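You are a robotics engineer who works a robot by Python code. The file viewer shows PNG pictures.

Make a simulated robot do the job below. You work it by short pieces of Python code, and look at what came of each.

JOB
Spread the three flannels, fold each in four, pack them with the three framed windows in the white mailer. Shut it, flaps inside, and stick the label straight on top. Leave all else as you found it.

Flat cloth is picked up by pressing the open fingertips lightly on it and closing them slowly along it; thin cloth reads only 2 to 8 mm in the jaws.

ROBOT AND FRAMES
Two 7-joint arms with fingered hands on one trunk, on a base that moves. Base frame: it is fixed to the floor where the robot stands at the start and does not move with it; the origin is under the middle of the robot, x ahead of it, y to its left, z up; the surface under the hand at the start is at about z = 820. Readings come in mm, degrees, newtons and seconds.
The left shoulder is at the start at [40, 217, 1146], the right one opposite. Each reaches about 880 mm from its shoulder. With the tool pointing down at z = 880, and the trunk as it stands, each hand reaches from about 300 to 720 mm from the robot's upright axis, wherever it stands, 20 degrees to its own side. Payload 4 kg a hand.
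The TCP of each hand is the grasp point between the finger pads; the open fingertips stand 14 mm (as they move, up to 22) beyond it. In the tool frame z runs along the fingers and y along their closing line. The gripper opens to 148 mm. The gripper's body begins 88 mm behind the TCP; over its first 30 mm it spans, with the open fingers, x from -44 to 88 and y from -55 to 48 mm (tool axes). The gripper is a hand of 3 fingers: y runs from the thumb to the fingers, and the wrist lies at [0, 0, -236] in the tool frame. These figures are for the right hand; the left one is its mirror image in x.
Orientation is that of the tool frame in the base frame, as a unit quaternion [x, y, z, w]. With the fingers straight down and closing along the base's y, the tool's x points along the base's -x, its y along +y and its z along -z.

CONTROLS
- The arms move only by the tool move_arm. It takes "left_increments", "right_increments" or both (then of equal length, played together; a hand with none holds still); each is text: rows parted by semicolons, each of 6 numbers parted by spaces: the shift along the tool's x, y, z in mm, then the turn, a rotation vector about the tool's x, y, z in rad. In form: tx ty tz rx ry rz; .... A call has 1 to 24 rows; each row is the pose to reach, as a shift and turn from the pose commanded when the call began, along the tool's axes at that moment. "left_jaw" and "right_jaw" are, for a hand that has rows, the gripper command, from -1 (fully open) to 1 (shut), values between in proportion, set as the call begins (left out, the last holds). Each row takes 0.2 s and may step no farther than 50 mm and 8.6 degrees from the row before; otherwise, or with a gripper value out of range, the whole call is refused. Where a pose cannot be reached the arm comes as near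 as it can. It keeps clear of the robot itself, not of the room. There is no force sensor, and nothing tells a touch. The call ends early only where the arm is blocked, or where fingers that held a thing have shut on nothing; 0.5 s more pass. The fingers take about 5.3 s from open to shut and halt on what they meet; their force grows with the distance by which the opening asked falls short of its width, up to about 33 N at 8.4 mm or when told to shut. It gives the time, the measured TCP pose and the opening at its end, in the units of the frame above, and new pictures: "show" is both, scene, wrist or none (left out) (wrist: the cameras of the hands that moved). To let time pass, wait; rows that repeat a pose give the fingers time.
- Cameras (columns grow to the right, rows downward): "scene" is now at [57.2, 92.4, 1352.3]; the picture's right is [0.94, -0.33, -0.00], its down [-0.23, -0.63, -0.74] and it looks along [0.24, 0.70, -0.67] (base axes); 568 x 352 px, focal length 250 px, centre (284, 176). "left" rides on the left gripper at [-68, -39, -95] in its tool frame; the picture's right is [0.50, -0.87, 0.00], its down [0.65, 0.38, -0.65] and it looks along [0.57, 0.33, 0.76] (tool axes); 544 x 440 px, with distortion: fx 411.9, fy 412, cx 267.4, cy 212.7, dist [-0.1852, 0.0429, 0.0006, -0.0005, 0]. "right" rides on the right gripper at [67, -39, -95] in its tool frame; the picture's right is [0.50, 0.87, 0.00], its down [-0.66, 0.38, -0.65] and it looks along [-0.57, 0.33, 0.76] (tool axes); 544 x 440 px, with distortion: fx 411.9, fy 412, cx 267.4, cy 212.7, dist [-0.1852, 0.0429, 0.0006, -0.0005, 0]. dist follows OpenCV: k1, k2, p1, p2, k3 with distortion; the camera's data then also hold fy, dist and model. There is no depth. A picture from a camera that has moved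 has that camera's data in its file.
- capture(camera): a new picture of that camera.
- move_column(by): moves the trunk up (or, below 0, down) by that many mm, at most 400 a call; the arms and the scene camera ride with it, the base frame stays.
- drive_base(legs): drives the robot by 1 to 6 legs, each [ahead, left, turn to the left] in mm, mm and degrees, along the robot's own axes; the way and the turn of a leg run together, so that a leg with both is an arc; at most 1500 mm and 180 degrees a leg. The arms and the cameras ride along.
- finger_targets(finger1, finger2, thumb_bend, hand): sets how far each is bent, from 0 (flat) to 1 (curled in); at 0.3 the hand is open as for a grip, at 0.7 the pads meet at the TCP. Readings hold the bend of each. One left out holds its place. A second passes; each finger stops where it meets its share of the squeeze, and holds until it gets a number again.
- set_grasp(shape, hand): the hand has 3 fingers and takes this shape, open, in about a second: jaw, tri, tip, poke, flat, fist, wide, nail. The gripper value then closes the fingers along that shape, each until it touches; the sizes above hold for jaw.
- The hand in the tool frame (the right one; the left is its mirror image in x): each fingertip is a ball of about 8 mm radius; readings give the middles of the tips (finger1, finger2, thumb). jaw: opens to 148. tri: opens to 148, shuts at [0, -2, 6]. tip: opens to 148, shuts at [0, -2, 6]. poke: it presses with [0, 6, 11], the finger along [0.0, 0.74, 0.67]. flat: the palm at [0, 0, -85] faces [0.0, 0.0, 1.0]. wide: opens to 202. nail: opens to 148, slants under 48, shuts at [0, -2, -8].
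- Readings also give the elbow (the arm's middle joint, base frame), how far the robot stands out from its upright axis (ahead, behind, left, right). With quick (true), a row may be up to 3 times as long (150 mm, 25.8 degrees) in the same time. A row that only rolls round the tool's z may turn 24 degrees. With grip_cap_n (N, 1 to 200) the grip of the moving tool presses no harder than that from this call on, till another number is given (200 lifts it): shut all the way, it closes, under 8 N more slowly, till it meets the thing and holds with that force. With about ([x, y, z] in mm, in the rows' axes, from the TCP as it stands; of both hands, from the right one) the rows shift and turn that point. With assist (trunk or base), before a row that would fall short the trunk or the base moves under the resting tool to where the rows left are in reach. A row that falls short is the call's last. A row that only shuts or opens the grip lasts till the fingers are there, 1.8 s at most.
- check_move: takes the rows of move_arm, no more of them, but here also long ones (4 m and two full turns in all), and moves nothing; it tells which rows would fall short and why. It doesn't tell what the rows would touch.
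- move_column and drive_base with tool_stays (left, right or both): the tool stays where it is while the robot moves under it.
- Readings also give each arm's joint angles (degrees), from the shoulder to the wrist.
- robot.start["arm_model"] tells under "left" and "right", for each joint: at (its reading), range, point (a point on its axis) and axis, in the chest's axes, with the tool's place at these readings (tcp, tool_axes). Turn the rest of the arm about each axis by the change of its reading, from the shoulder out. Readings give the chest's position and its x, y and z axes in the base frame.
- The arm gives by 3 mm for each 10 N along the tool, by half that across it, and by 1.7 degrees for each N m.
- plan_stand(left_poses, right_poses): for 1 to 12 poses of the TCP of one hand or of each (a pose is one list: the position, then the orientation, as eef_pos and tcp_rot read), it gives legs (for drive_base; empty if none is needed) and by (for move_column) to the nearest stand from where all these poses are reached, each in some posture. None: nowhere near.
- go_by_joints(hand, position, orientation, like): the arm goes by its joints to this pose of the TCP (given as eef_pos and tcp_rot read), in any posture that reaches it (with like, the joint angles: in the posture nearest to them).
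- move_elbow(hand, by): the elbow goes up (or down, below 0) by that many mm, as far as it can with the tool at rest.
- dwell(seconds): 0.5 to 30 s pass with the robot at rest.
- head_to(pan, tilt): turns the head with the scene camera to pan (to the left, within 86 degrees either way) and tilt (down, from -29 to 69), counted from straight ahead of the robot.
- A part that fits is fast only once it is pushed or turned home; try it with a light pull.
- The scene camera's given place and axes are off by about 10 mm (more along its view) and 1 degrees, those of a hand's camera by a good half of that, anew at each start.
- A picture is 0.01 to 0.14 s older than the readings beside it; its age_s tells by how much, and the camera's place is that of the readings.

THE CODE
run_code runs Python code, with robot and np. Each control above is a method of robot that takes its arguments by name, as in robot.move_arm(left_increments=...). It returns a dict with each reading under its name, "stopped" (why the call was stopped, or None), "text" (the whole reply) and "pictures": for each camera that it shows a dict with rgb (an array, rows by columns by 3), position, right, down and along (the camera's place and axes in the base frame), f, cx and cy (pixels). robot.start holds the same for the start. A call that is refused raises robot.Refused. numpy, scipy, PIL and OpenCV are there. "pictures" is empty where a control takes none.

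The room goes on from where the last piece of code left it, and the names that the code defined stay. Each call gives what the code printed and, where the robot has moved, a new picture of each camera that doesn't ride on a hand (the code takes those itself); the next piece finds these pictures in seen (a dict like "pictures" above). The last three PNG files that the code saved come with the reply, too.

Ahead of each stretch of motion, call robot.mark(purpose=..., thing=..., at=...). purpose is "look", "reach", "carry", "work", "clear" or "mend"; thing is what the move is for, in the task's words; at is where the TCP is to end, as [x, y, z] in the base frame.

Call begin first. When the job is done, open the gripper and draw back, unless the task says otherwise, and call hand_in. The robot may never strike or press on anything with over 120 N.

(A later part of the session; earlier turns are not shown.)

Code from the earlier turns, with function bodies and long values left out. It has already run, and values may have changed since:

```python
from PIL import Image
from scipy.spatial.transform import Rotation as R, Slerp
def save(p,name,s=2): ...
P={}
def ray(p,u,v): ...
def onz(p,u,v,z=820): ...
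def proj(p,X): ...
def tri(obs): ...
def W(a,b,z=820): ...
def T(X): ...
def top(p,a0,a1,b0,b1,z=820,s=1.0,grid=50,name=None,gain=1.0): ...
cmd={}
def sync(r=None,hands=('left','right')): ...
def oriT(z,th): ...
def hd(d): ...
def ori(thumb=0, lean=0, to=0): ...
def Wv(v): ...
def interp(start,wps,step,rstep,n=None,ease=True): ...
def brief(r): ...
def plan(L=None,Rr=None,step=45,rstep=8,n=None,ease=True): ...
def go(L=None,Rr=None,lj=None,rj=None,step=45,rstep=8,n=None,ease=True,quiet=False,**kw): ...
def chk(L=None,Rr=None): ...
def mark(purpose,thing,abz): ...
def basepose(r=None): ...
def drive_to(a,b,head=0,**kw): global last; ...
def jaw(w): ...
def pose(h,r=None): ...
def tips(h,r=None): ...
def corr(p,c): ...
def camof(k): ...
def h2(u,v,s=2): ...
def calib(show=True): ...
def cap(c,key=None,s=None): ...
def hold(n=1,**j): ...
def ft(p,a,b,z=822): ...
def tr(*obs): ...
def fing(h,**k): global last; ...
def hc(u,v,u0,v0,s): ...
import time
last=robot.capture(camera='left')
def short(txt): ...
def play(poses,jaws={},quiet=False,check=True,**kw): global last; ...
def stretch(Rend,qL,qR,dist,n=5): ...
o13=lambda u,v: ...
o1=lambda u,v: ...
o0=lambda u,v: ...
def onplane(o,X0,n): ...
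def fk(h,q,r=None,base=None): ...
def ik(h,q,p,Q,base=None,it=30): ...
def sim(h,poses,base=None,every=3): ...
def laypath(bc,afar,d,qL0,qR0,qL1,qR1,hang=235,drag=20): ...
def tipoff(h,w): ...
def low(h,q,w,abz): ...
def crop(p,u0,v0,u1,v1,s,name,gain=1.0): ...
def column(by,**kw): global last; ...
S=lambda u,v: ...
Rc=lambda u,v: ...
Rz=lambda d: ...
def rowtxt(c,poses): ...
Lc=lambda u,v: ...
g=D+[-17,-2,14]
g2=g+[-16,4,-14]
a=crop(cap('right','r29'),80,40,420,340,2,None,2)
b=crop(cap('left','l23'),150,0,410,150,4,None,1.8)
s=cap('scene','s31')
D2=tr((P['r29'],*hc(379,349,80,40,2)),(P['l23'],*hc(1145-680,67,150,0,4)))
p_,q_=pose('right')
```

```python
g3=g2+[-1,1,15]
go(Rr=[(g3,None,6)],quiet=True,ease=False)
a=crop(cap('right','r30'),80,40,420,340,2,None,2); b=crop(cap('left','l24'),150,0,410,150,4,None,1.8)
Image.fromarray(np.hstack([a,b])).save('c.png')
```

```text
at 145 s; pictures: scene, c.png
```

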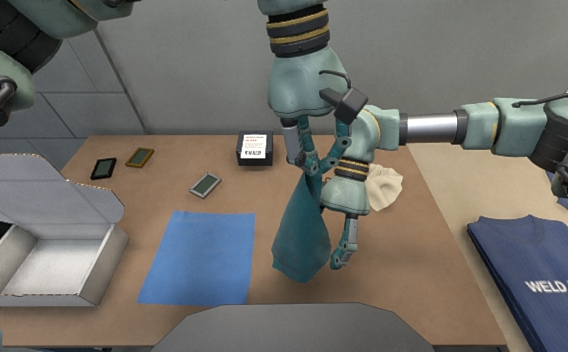

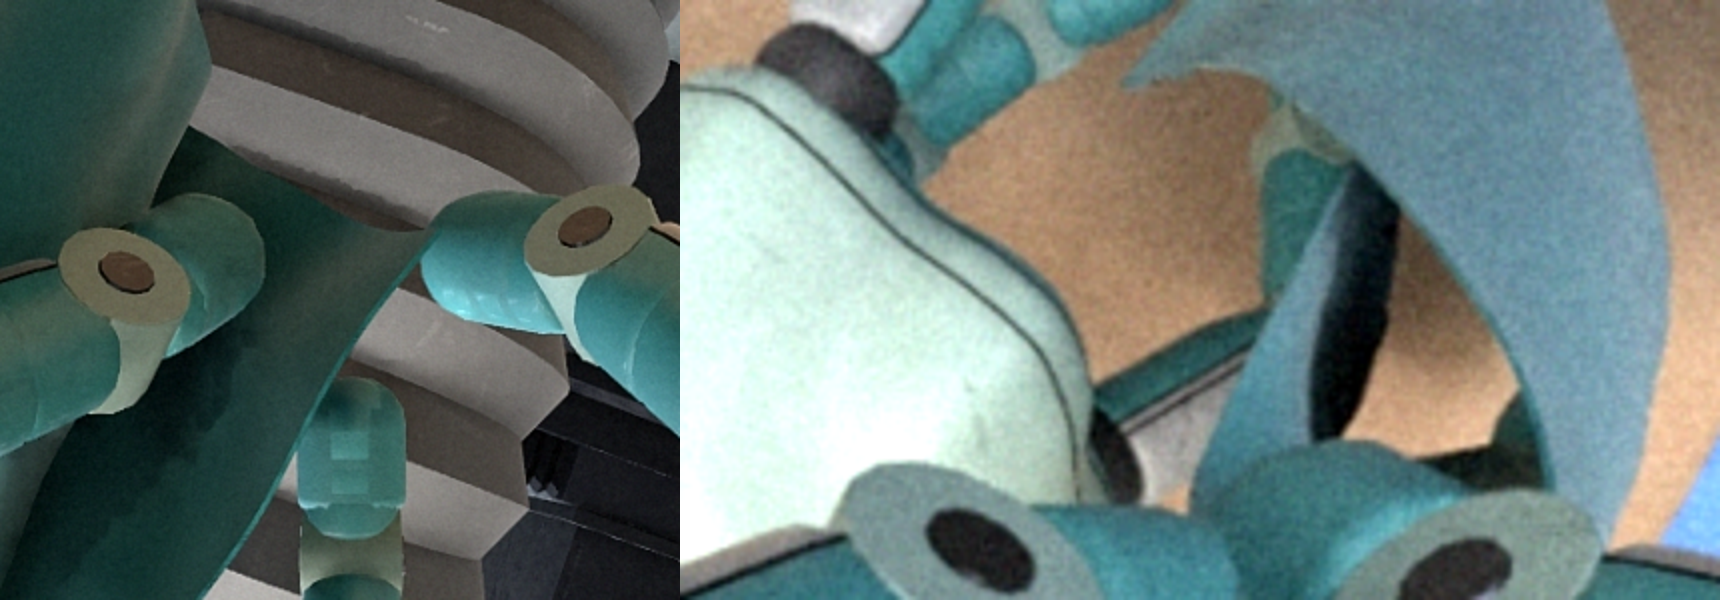

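```python
mark('work','pinch the side corner of the teal flannel',g3)
hold(1,rj=1,quiet=True); print(last['right_fingertips'])
a=crop(cap('right','r31'),80,40,420,340,2,'c2.png',2)
l0=T(cmd['left'][0]); r0=T(cmd['right'][0]); d0=r0-l0; L0=np.linalg.norm(d0); d0/=L0; d1=np.array([0,-1.,0]); om=np.arccos(d0@d1)
l1=np.array([610,45,1125.]); qL0=cmd['left'][1]; qR0=cmd['right'][1]
sR=Slerp([0,1],R.concatenate([qR0,ori(0,12,90)])); n=28; pp={'left':[],'right':[]}
for s in np.linspace(0,1,n+1)[1:]:
    u=1-(1-s)**1.6
    d=(np.sin((1-u)*om)*d0+np.sin(u*om)*d1)/np.sin(om); l=l0+(l1-l0)*s
    th=-220*(1-s)
    pp['left'].append((Wv(l),ori(th,15*(1-s)-5*s,th+90))); pp['right'].append((Wv(l+d*(L0+(208-L0)*s)),sR(u)))
print(np.degrees((qL0.inv()*pp['left'][0][1]).magnitude()))
sim('left',pp['left'],every=7); sim('right',pp['right'],every=7)
```

```text
[[7.2, 5.5, 7.8], [-6.3, 4.7, 6.2], [-0.3, -6.4, 7.5]]
7.889492895896307
l 0 [ 562.  -47. 1197.] q [ 110   16  -81  106  -92  103 -151] e0 elb [ 581.  278. 1378.] wr [ 593.    3. 1426.]
l 7 [ 574.  -23. 1179.] q [ 111   18  -83  115 -103  103  -90] e0 elb [ 576.  290. 1384.] wr [ 559.   12. 1411.]
l 14 [ 587.    1. 1160.] q [ 110   17  -85  114 -109  111  -40] e0 elb [ 581.  283. 1376.] wr [ 569.    4. 1395.]
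l 21 [ 599.   25. 1141.] q [ 104   20  -83  111 -113  118    6] e0 elb [ 587.  303. 1339.] wr [ 602.   26. 1377.]
l 27 [ 610.   45. 1125.] q [  96   26  -76  114 -119  120   50] e0 elb [ 585.  336. 1295.] wr [ 610.   66. 1360.]
r 0 [ 524. -100. 1002.] q [  91   34 -105  105  -76   92  -33] e0 elb [ 560. -408. 1243.] wr [ 674. -163. 1173.]
r 7 [ 546. -165. 1032.] q [  99   49 -106  116  -82   86   -7] e0 elb [ 500. -484. 1281.] wr [ 640. -247. 1232.]
r 14 [ 571. -189. 1079.] q [ 108   53 -105  120  -87   87   16] e0 elb [ 472. -503. 1318.] wr [ 616. -264. 1298.]
r 21 [ 595. -182. 1117.] q [ 115   50 -103  121  -92   89   35] e0 elb [ 477. -487. 1351.] wr [ 607. -240. 1345.]
r 27 [ 610. -163. 1125.] q [ 116   45 -103  119  -94   89   44] e0 elb [ 493. -466. 1364.] wr [ 610. -212. 1356.]
at 147 s; pictures: scene, c2.png
```

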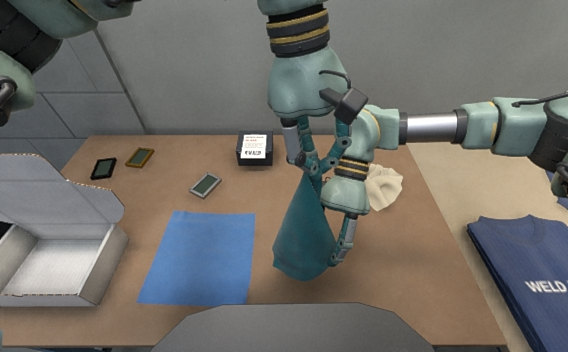

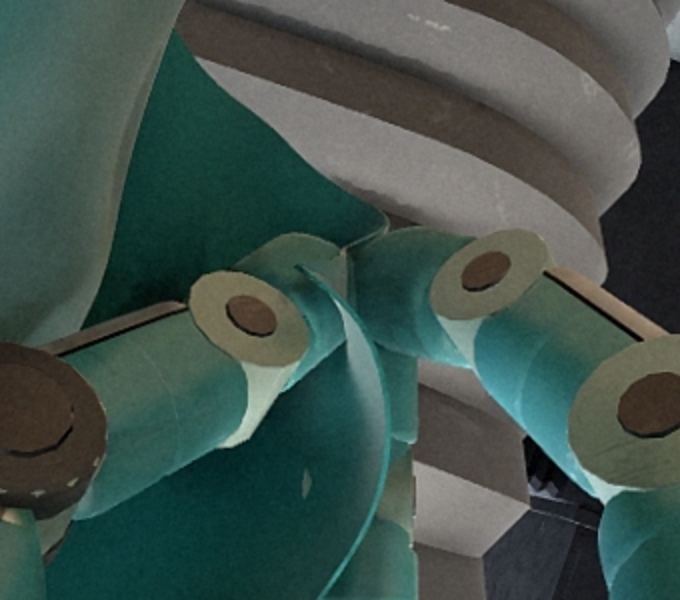

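```python
pp={'left':[],'right':[]}
for s in np.linspace(0,1,n+1)[1:]:
    u=1-(1-s)**1.3
    d=(np.sin((1-u)*om)*d0+np.sin(u*om)*d1)/np.sin(om); l=l0+(l1-l0)*s
    th=-220*(1-s)
    pp['left'].append((Wv(l),ori(th,15*(1-s)-5*s,th+90))); pp['right'].append((Wv(l+d*(L0+(210-L0)*s-16*np.sin(np.pi*s))),sR(u)))
mark('work','spread the teal flannel between the hands',[610,-165,1125])
play(pp); time.sleep(1.5)
s=cap('scene','s32');crop(s,170,70,430,270,4,'c.png',1.4); cap('left','l25',1.5); cap('right','r32',1.5);
```

```text
t=154.2 stop=None
 l abz=[ 609.    44.4 1125.6] err=[-1.  -0.6  0.6] z=[-0.   -0.09 -1.  ] th=[ 1. -0. -0.] w=0.0 bend=[0.74, 0.69, 0.7] j=[  96   25  -75  114 -119  122   50] elb=[ 585.  336. 1293.]
 r abz=[ 609.5 -164.3 1125.4] err=[-0.5  0.7  0.4] z=[ 0.    0.21 -0.98] th=[1. 0. 0.] w=0.0 bend=[0.69, 0.7, 0.7] j=[ 118   46 -104  120  -92   88   44] elb=[ 486. -466. 1370.]
at 155 s; pictures: scene, c.png, left.png, right.png
```

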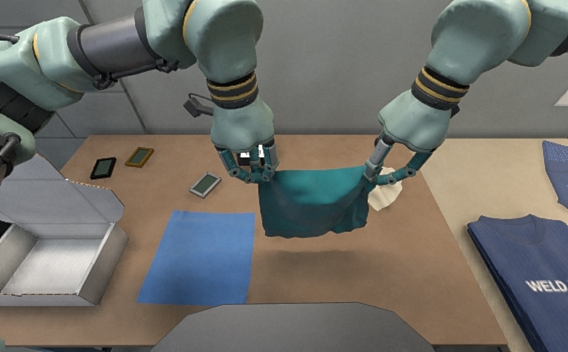

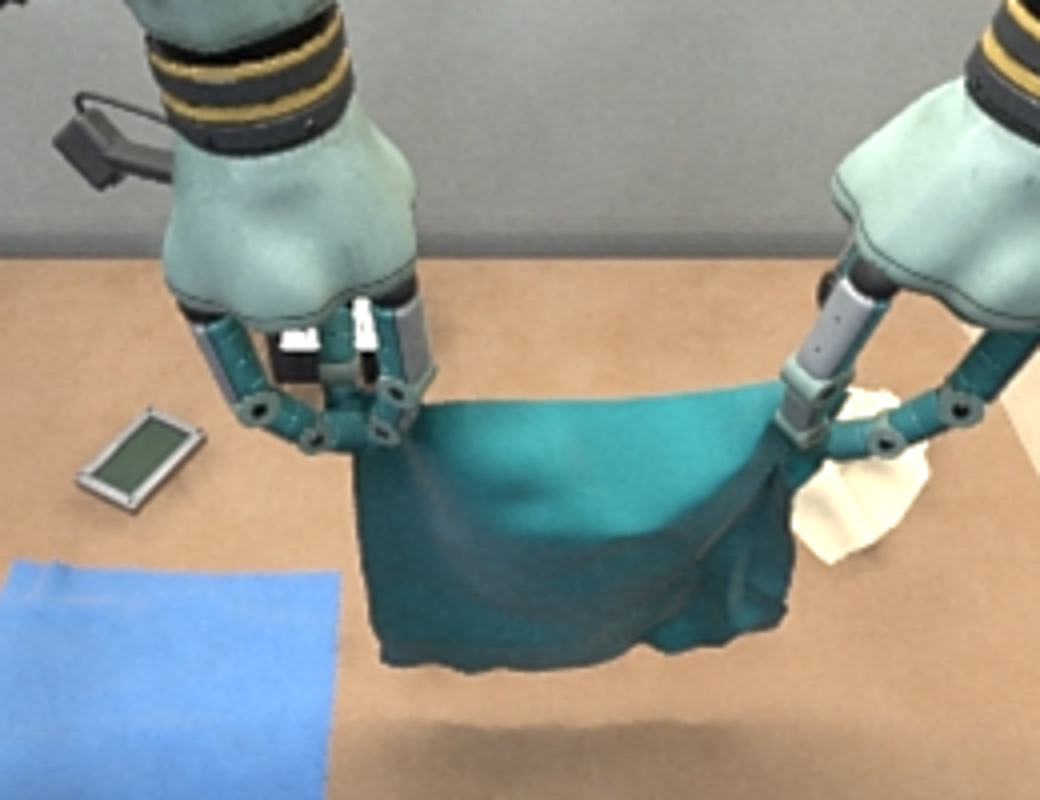

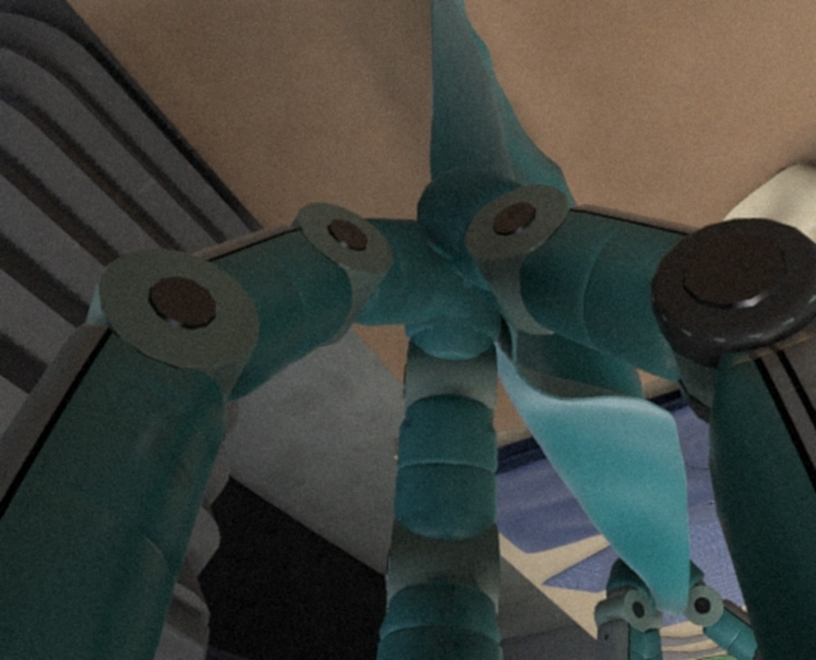

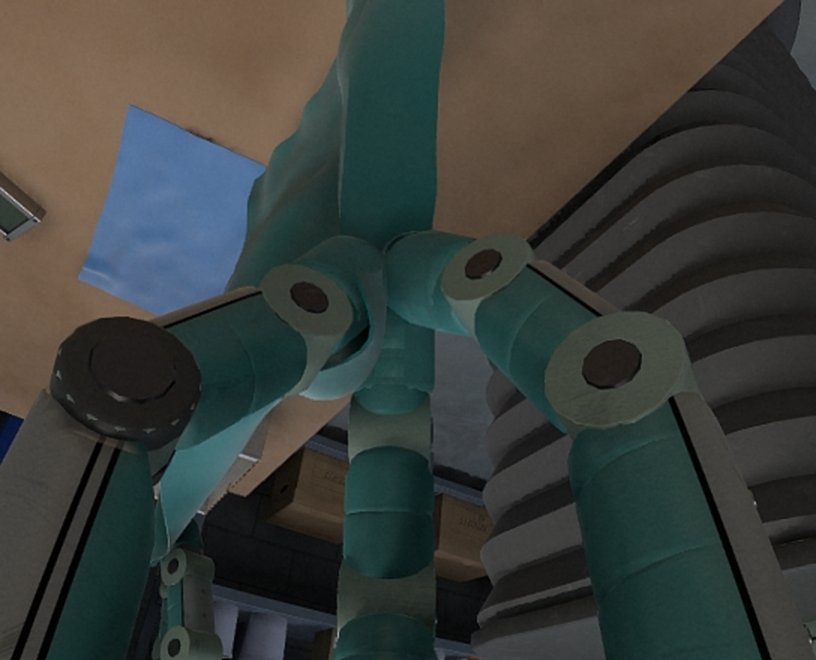

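```python
mark('carry','teal flannel to its place on the table',[740,-172,1095])
drive_to(112,-10)
bc=-62
go([([742,bc+110,1095],ori(0,5,-90))],[([742,bc-110,1095],ori(0,10,90))],step=32); time.sleep(1.5)
s=cap('scene','s33');crop(s,190,70,430,270,4,'c.png',1.4); cap('left','l26',1.5); cap('right','r33',1.5);
```

```text
t=157.3 stop=None
 l abz=[ 520.6   42.9 1126.1] err=[0. 0. 0.] z=[-0.01 -0.09 -1.  ] th=[ 1.    0.01 -0.01] w=0.0 bend=[0.74, 0.69, 0.7] j=[  96   25  -75  114 -119  122   50] elb=[ 494.  334. 1293.]
 r abz=[ 522.3 -165.6 1125.6] err=[0. 0. 0.] z=[-0.    0.21 -0.98] th=[1.   0.01 0.  ] w=0.0 bend=[0.69, 0.7, 0.7] j=[ 118   46 -105  120  -92   88   44] elb=[ 399. -468. 1369.]
(array([114.22943816,  -4.41310062]), -0.09999999999999787) [470.0, 280.0, 410.0, 530.0]
t=159.8 stop=None
 l abz=[ 742.1   47.6 1095.9] err=[ 0.1 -0.4  0.9] z=[-0.   -0.09 -1.  ] th=[ 1.   -0.01  0.  ] w=0.0 bend=[0.74, 0.69, 0.7] j=[  98   10  -90   53 -118  113    7] elb=[ 515.  239. 1301.]
 r abz=[ 742.4 -171.4 1096.2] err=[0.4 0.6 1.2] z=[-0.    0.17 -0.98] th=[ 1. -0. -0.] w=0.0 bend=[0.69, 0.7, 0.7] j=[ 107   23 -110   60  -91   97    3] elb=[ 489. -342. 1339.]
at 162 s; pictures: scene, c.png, left.png, right.png
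```

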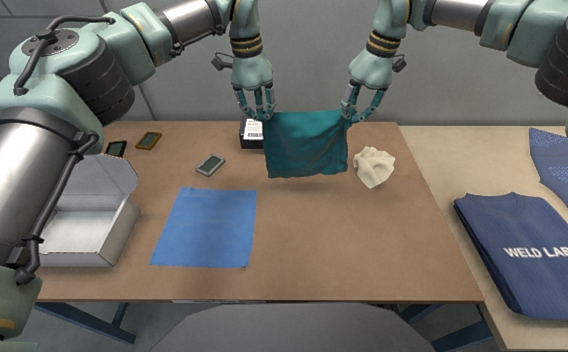

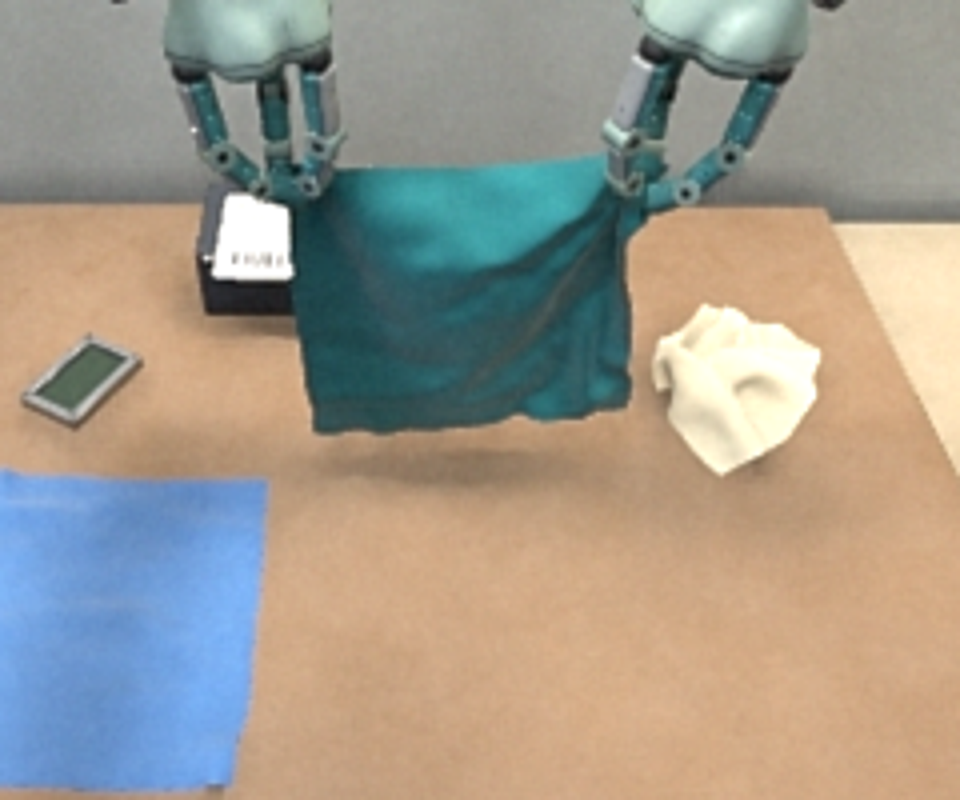

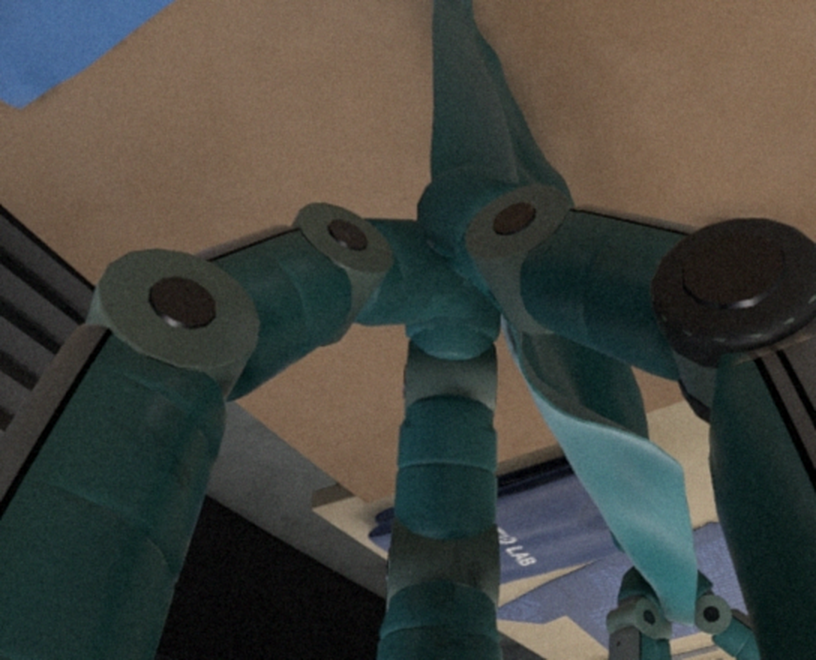

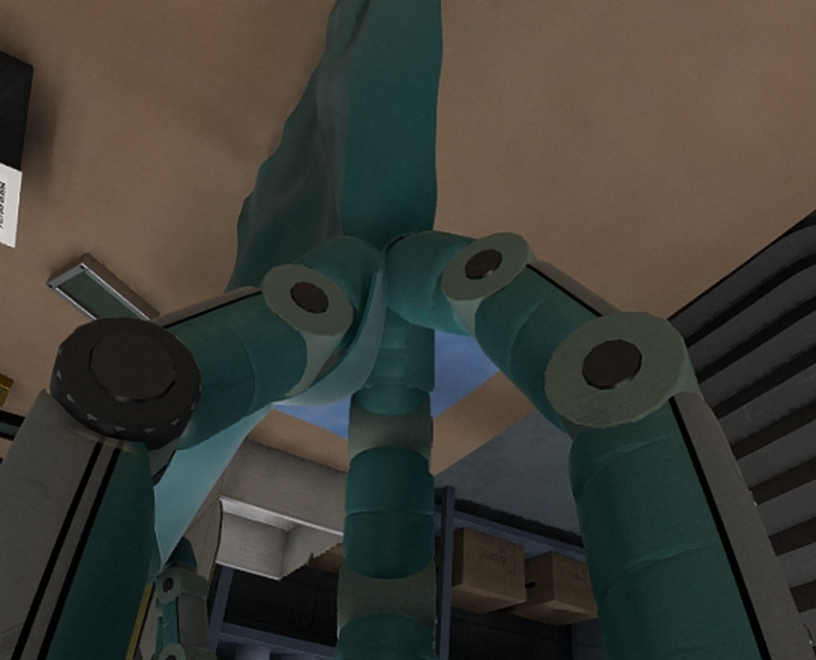

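```python
crop(P['l26'],200,100,500,440,3,'c.png',2.2); crop(P['r33'],80,120,340,400,3.5,'c2.png',2.2); crop(P['s33'],240,85,375,185,8,'c3.png',1.6);
```

```text
at 162 s; pictures: c.png, c2.png, c3.png
```

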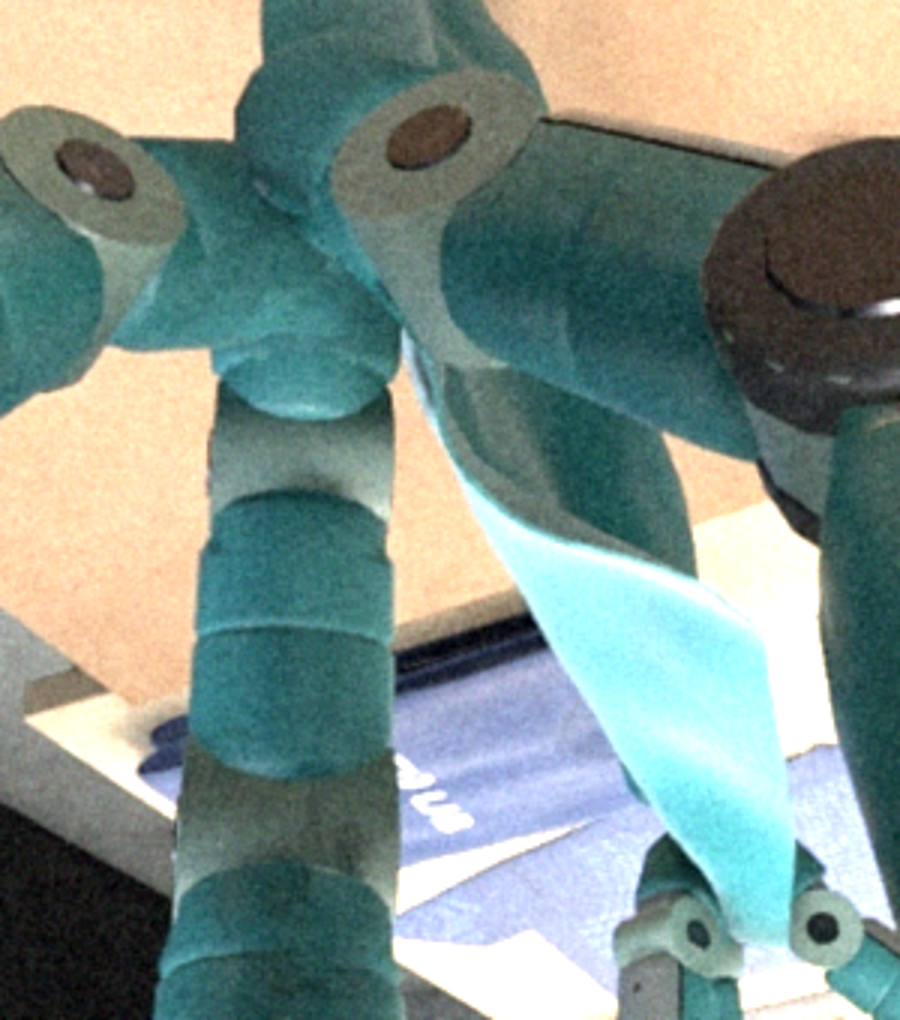

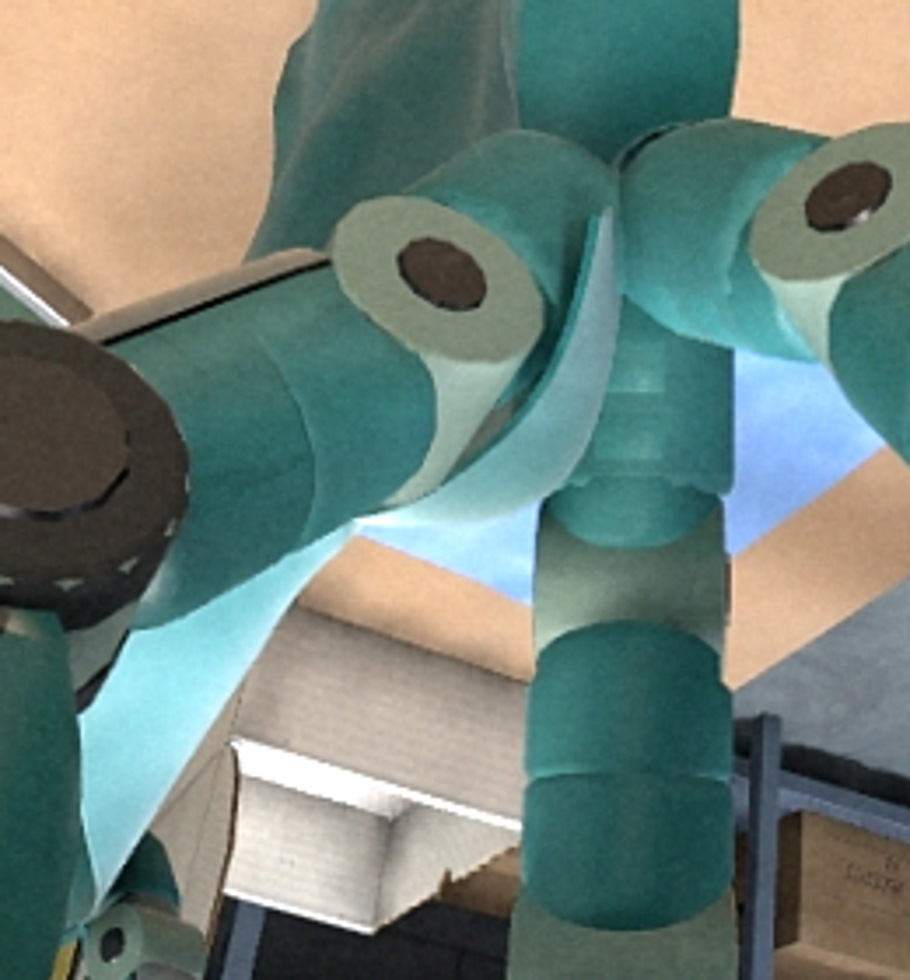

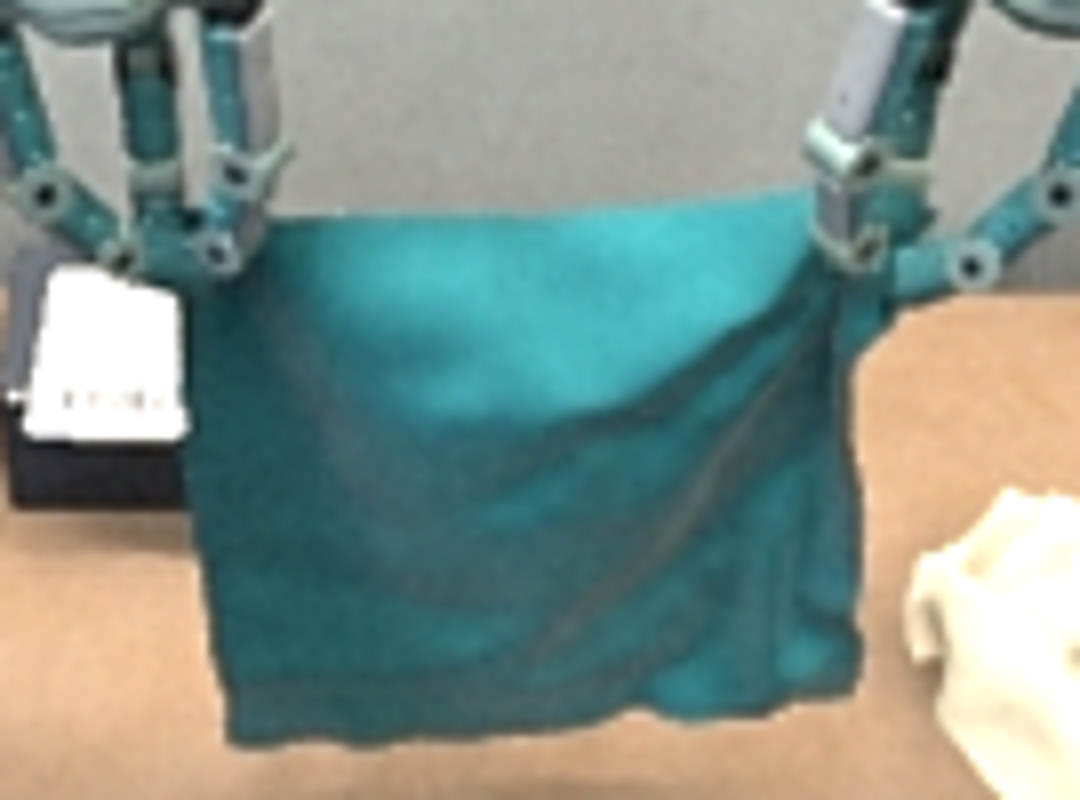

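```python
def layaway(bL,bR,anear,hL,hR,qL0,qR0,qL1,qR1,drag=22):
    a0=anear-drag-5; out=[]
    for b,hang,q0,q1 in ((bL,hL,qL0,qL1),(bR,hR,qR0,qR1)):
        s=Slerp([0,1],R.concatenate([q0,q1]))
        out.append([([a0+40,b,820+hang+30],s(0),45),([a0-5,b,820+hang+18],s(0),22),([a0+15,b,820+hang-8],s(.1),20),([a0+85,b,820+hang-55],s(.35),30),([a0+150,b,820+hang-115],s(.6),30),
                    ([anear+hang-40,b,870],s(.9),30),([anear+hang,b,843],s(1),15)])
    return out
Lp,Rp=layaway(52,-176,490,240,228,ori(0,5,-90),ori(0,8,90),ori(0,5,180),ori(0,5,180))
pp=plan(Lp,Rp); sim('left',pp['left'],every=4); sim('right',pp['right'],every=4)
mark('work','lay the teal flannel out flat',[718,-176,843])
play(pp)
s=cap('scene','s34'); top(s,400,800,-260,140,z=821,s=2.5,grid=20,name='t1.png'); cap('left','l27',1.5); cap('right','r34',1.5);
```

```text
l 0 [ 720.   48. 1095.] q [  98   13  -89   61 -119  113   12] e0 elb [ 516.  257. 1297.] wr [ 720.   69. 1329.]
l 4 [ 543.   51. 1091.] q [  94   27  -80  112 -121  116   48] e0 elb [ 495.  342. 1276.] wr [ 543.   72. 1326.]
l 8 [ 469.   52. 1063.] q [  89   27  -78  128 -123  116   62] e0 elb [ 495.  345. 1250.] wr [ 470.   71. 1298.]
l 12 [557.  52. 997.] q [  85   26  -86  108 -127  109   47] e0 elb [ 497.  335. 1220.] wr [ 565.   65. 1232.]
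l 16 [643.  52. 916.] q [  80   18  -91   81 -127  102   31] e0 elb [ 507.  290. 1184.] wr [ 658.   58. 1151.]
l 20 [712.  52. 855.] q [  76    6  -93   47 -124   97   12] e0 elb [ 511.  212. 1156.] wr [ 731.   53. 1090.]
l 22 [730.  52. 843.] q [  75   -1  -93   30 -122   96    3] e0 elb [ 508.  170. 1150.] wr [ 750.   52. 1078.]
r 0 [ 721. -172. 1093.] q [ 108   25 -110   67  -91   95    8] e0 elb [ 484. -361. 1339.] wr [ 720. -213. 1326.]
r 4 [ 549. -175. 1081.] q [ 113   43 -108  116  -98   87   43] e0 elb [ 423. -457. 1350.] wr [ 549. -210. 1314.]
r 8 [ 467. -176. 1055.] q [ 112   47 -108  134 -104   84   59] e0 elb [ 409. -476. 1339.] wr [ 467. -207. 1288.]
r 12 [ 550. -176.  991.] q [ 104   40 -113  115 -106   81   48] e0 elb [ 448. -441. 1307.] wr [ 557. -197. 1226.]
r 16 [ 634. -176.  913.] q [  94   29 -116   89 -103   78   34] e0 elb [ 486. -386. 1257.] wr [ 648. -186. 1148.]
r 20 [ 700. -176.  855.] q [  86   18 -117   60  -98   80   16] e0 elb [ 508. -318. 1207.] wr [ 720. -178. 1090.]
r 22 [ 718. -176.  843.] q [  83   14 -116   50  -97   81   10] e0 elb [ 512. -294. 1191.] wr [ 738. -176. 1078.]
t=167.8 stop=None
 l abz=[732.5  51.  842.4] err=[ 2.5 -1.  -0.6] z=[-0.08 -0.   -1.  ] th=[ 1.   -0.01 -0.08] w=0.0 bend=[0.74, 0.69, 0.7] j=[  75    0  -93   33 -122   96    4] elb=[ 507.  179. 1151.]
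 r abz=[ 718.4 -175.7  843.4] err=[0.4 0.3 0.4] z=[-0.09  0.   -1.  ] th=[ 1.    0.   -0.09] w=0.0 bend=[0.69, 0.7, 0.7] j=[  84   16 -116   52  -97   81   11] elb=[ 509. -298. 1196.]
at 168 s; pictures: scene, t1.png, left.png, right.png
```

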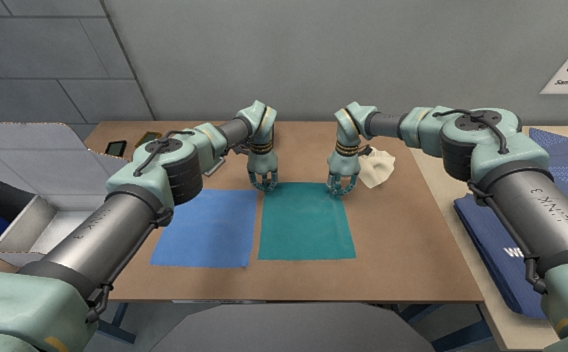

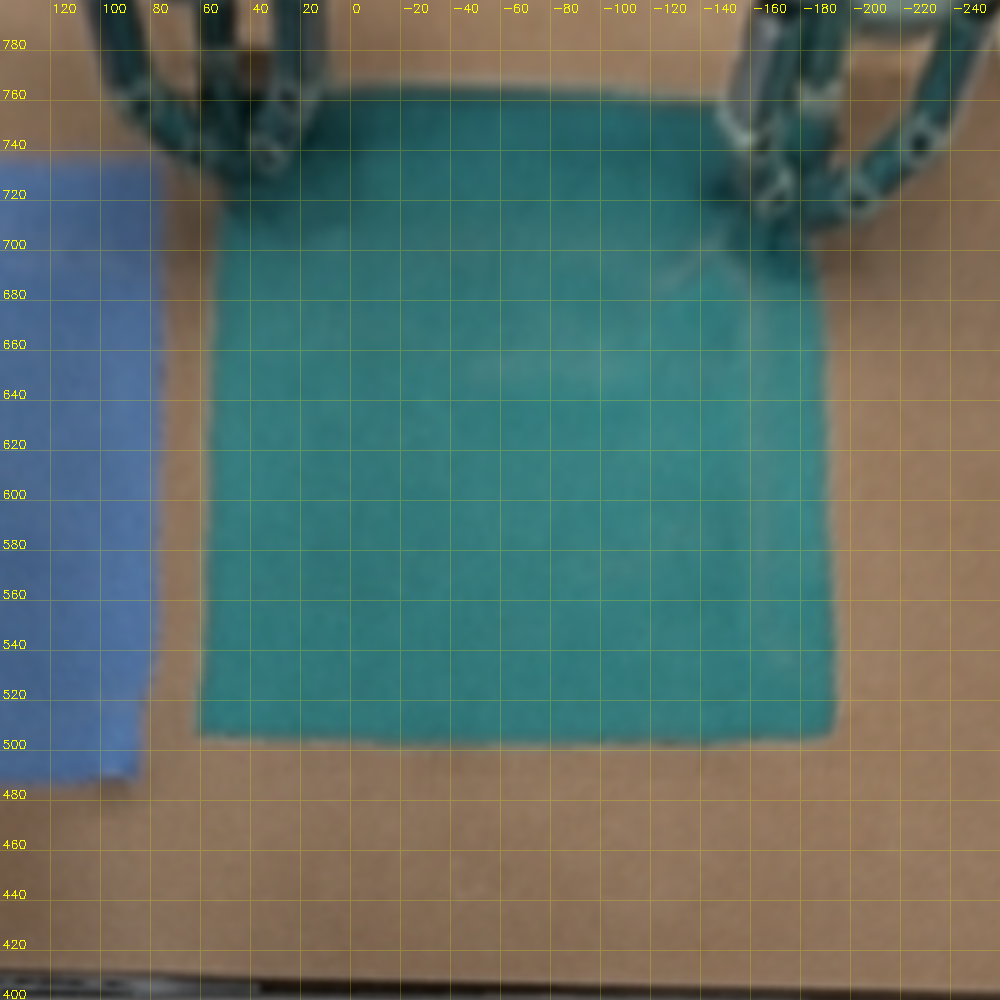

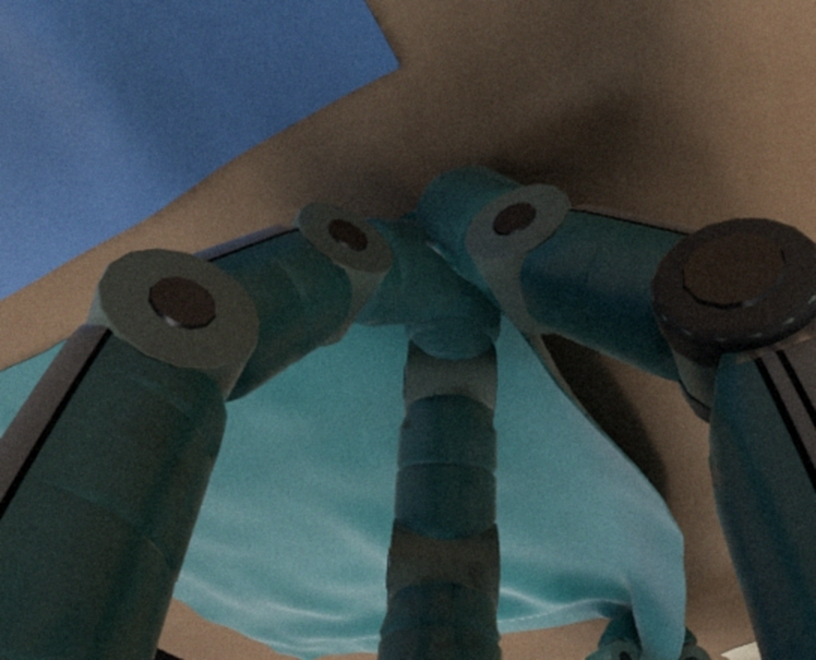

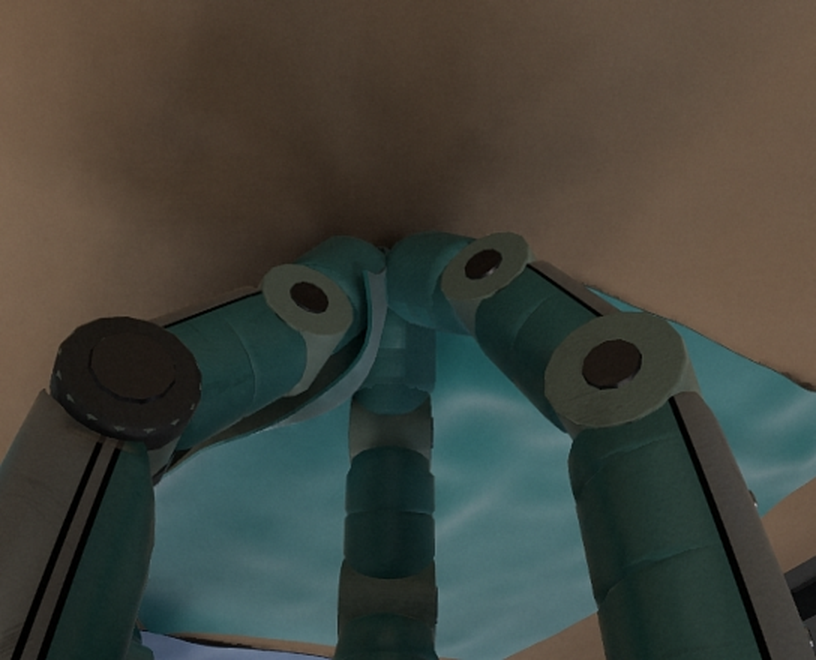

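```python
mark('clear','teal flannel',[715,-185,905])
go([([731,53,845],None,.6),([731,55,858],None,4),([715,55,915],None,22)],[([721,-178,845],None,.8),([728,-181,858],None,4.5),([720,-185,915],None,22)],lj=jaw(66),rj=jaw(70),ease=False)
s=cap('scene','s35'); top(s,400,960,-480,140,z=821,s=1.6,grid=20,name='t1.png'); cap('left','l28',1.5); cap('right','r35',1.5);
```

```text
t=171.3 stop=None
 l abz=[716.1  54.6 915.5] err=[ 1.1 -0.4  0.5] z=[-0.08 -0.   -1.  ] th=[ 1.   -0.01 -0.08] w=67.3 bend=[0.52, 0.52, 0.52] j=[  82    9  -93   54 -122  102   13] elb=[ 516.  232. 1195.]
 r abz=[ 719.8 -184.6  915.8] err=[-0.2  0.4  0.8] z=[-0.09 -0.   -1.  ] th=[ 1.    0.   -0.09] w=70.2 bend=[0.51, 0.51, 0.51] j=[  92   19 -116   60  -97   87   11] elb=[ 508. -319. 1246.]
at 171 s; pictures: scene, t1.png, left.png, right.png
```

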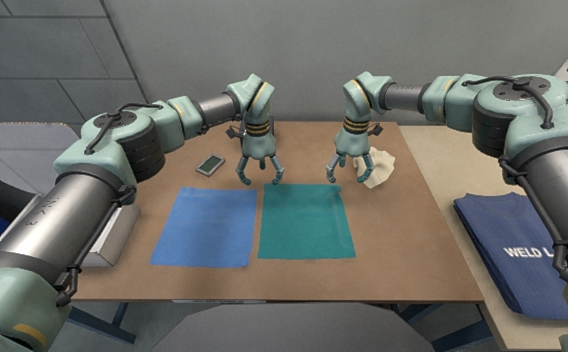

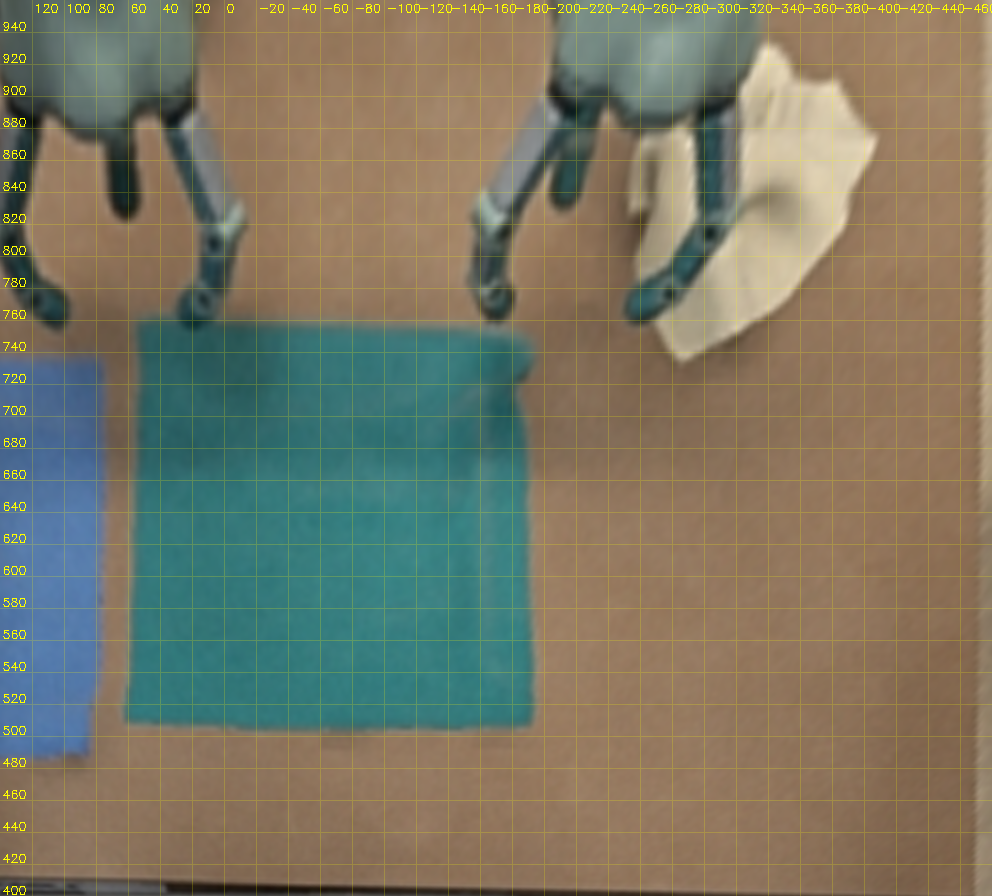

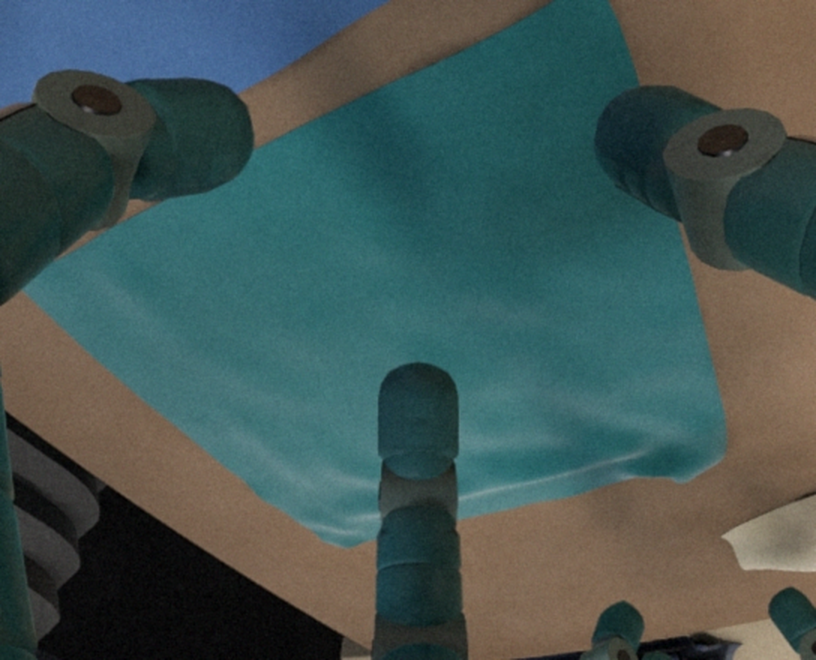

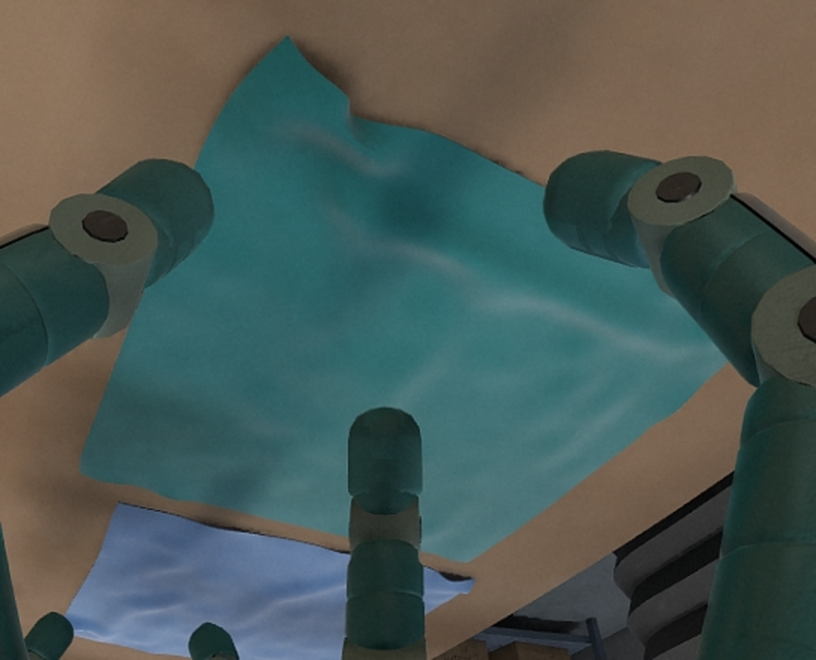

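```python
a=crop(P['r24'],390,45,544,180,5,None,1.3); b=crop(P['s25'],350,150,415,220,9.65,None,.9)
Image.fromarray(np.hstack([a,b[:a.shape[0]]])).save('c.png')
a=top(P['r24'],710,950,-430,-220,z=821,s=3,grid=20,gain=1.3); b=top(P['s25'],710,950,-430,-220,z=821,s=3,grid=20,gain=.9)
Image.fromarray(np.hstack([a,b])).save('t1.png')
a=crop(P['r0'],0,320,140,430,5,None,1.3); b=crop(P['l6'],350,0,520,110,5,None,1.6); Image.fromarray(np.hstack([a,b])).save('c2.png')
```

```text
at 171 s; pictures: c.png, t1.png, c2.png
```

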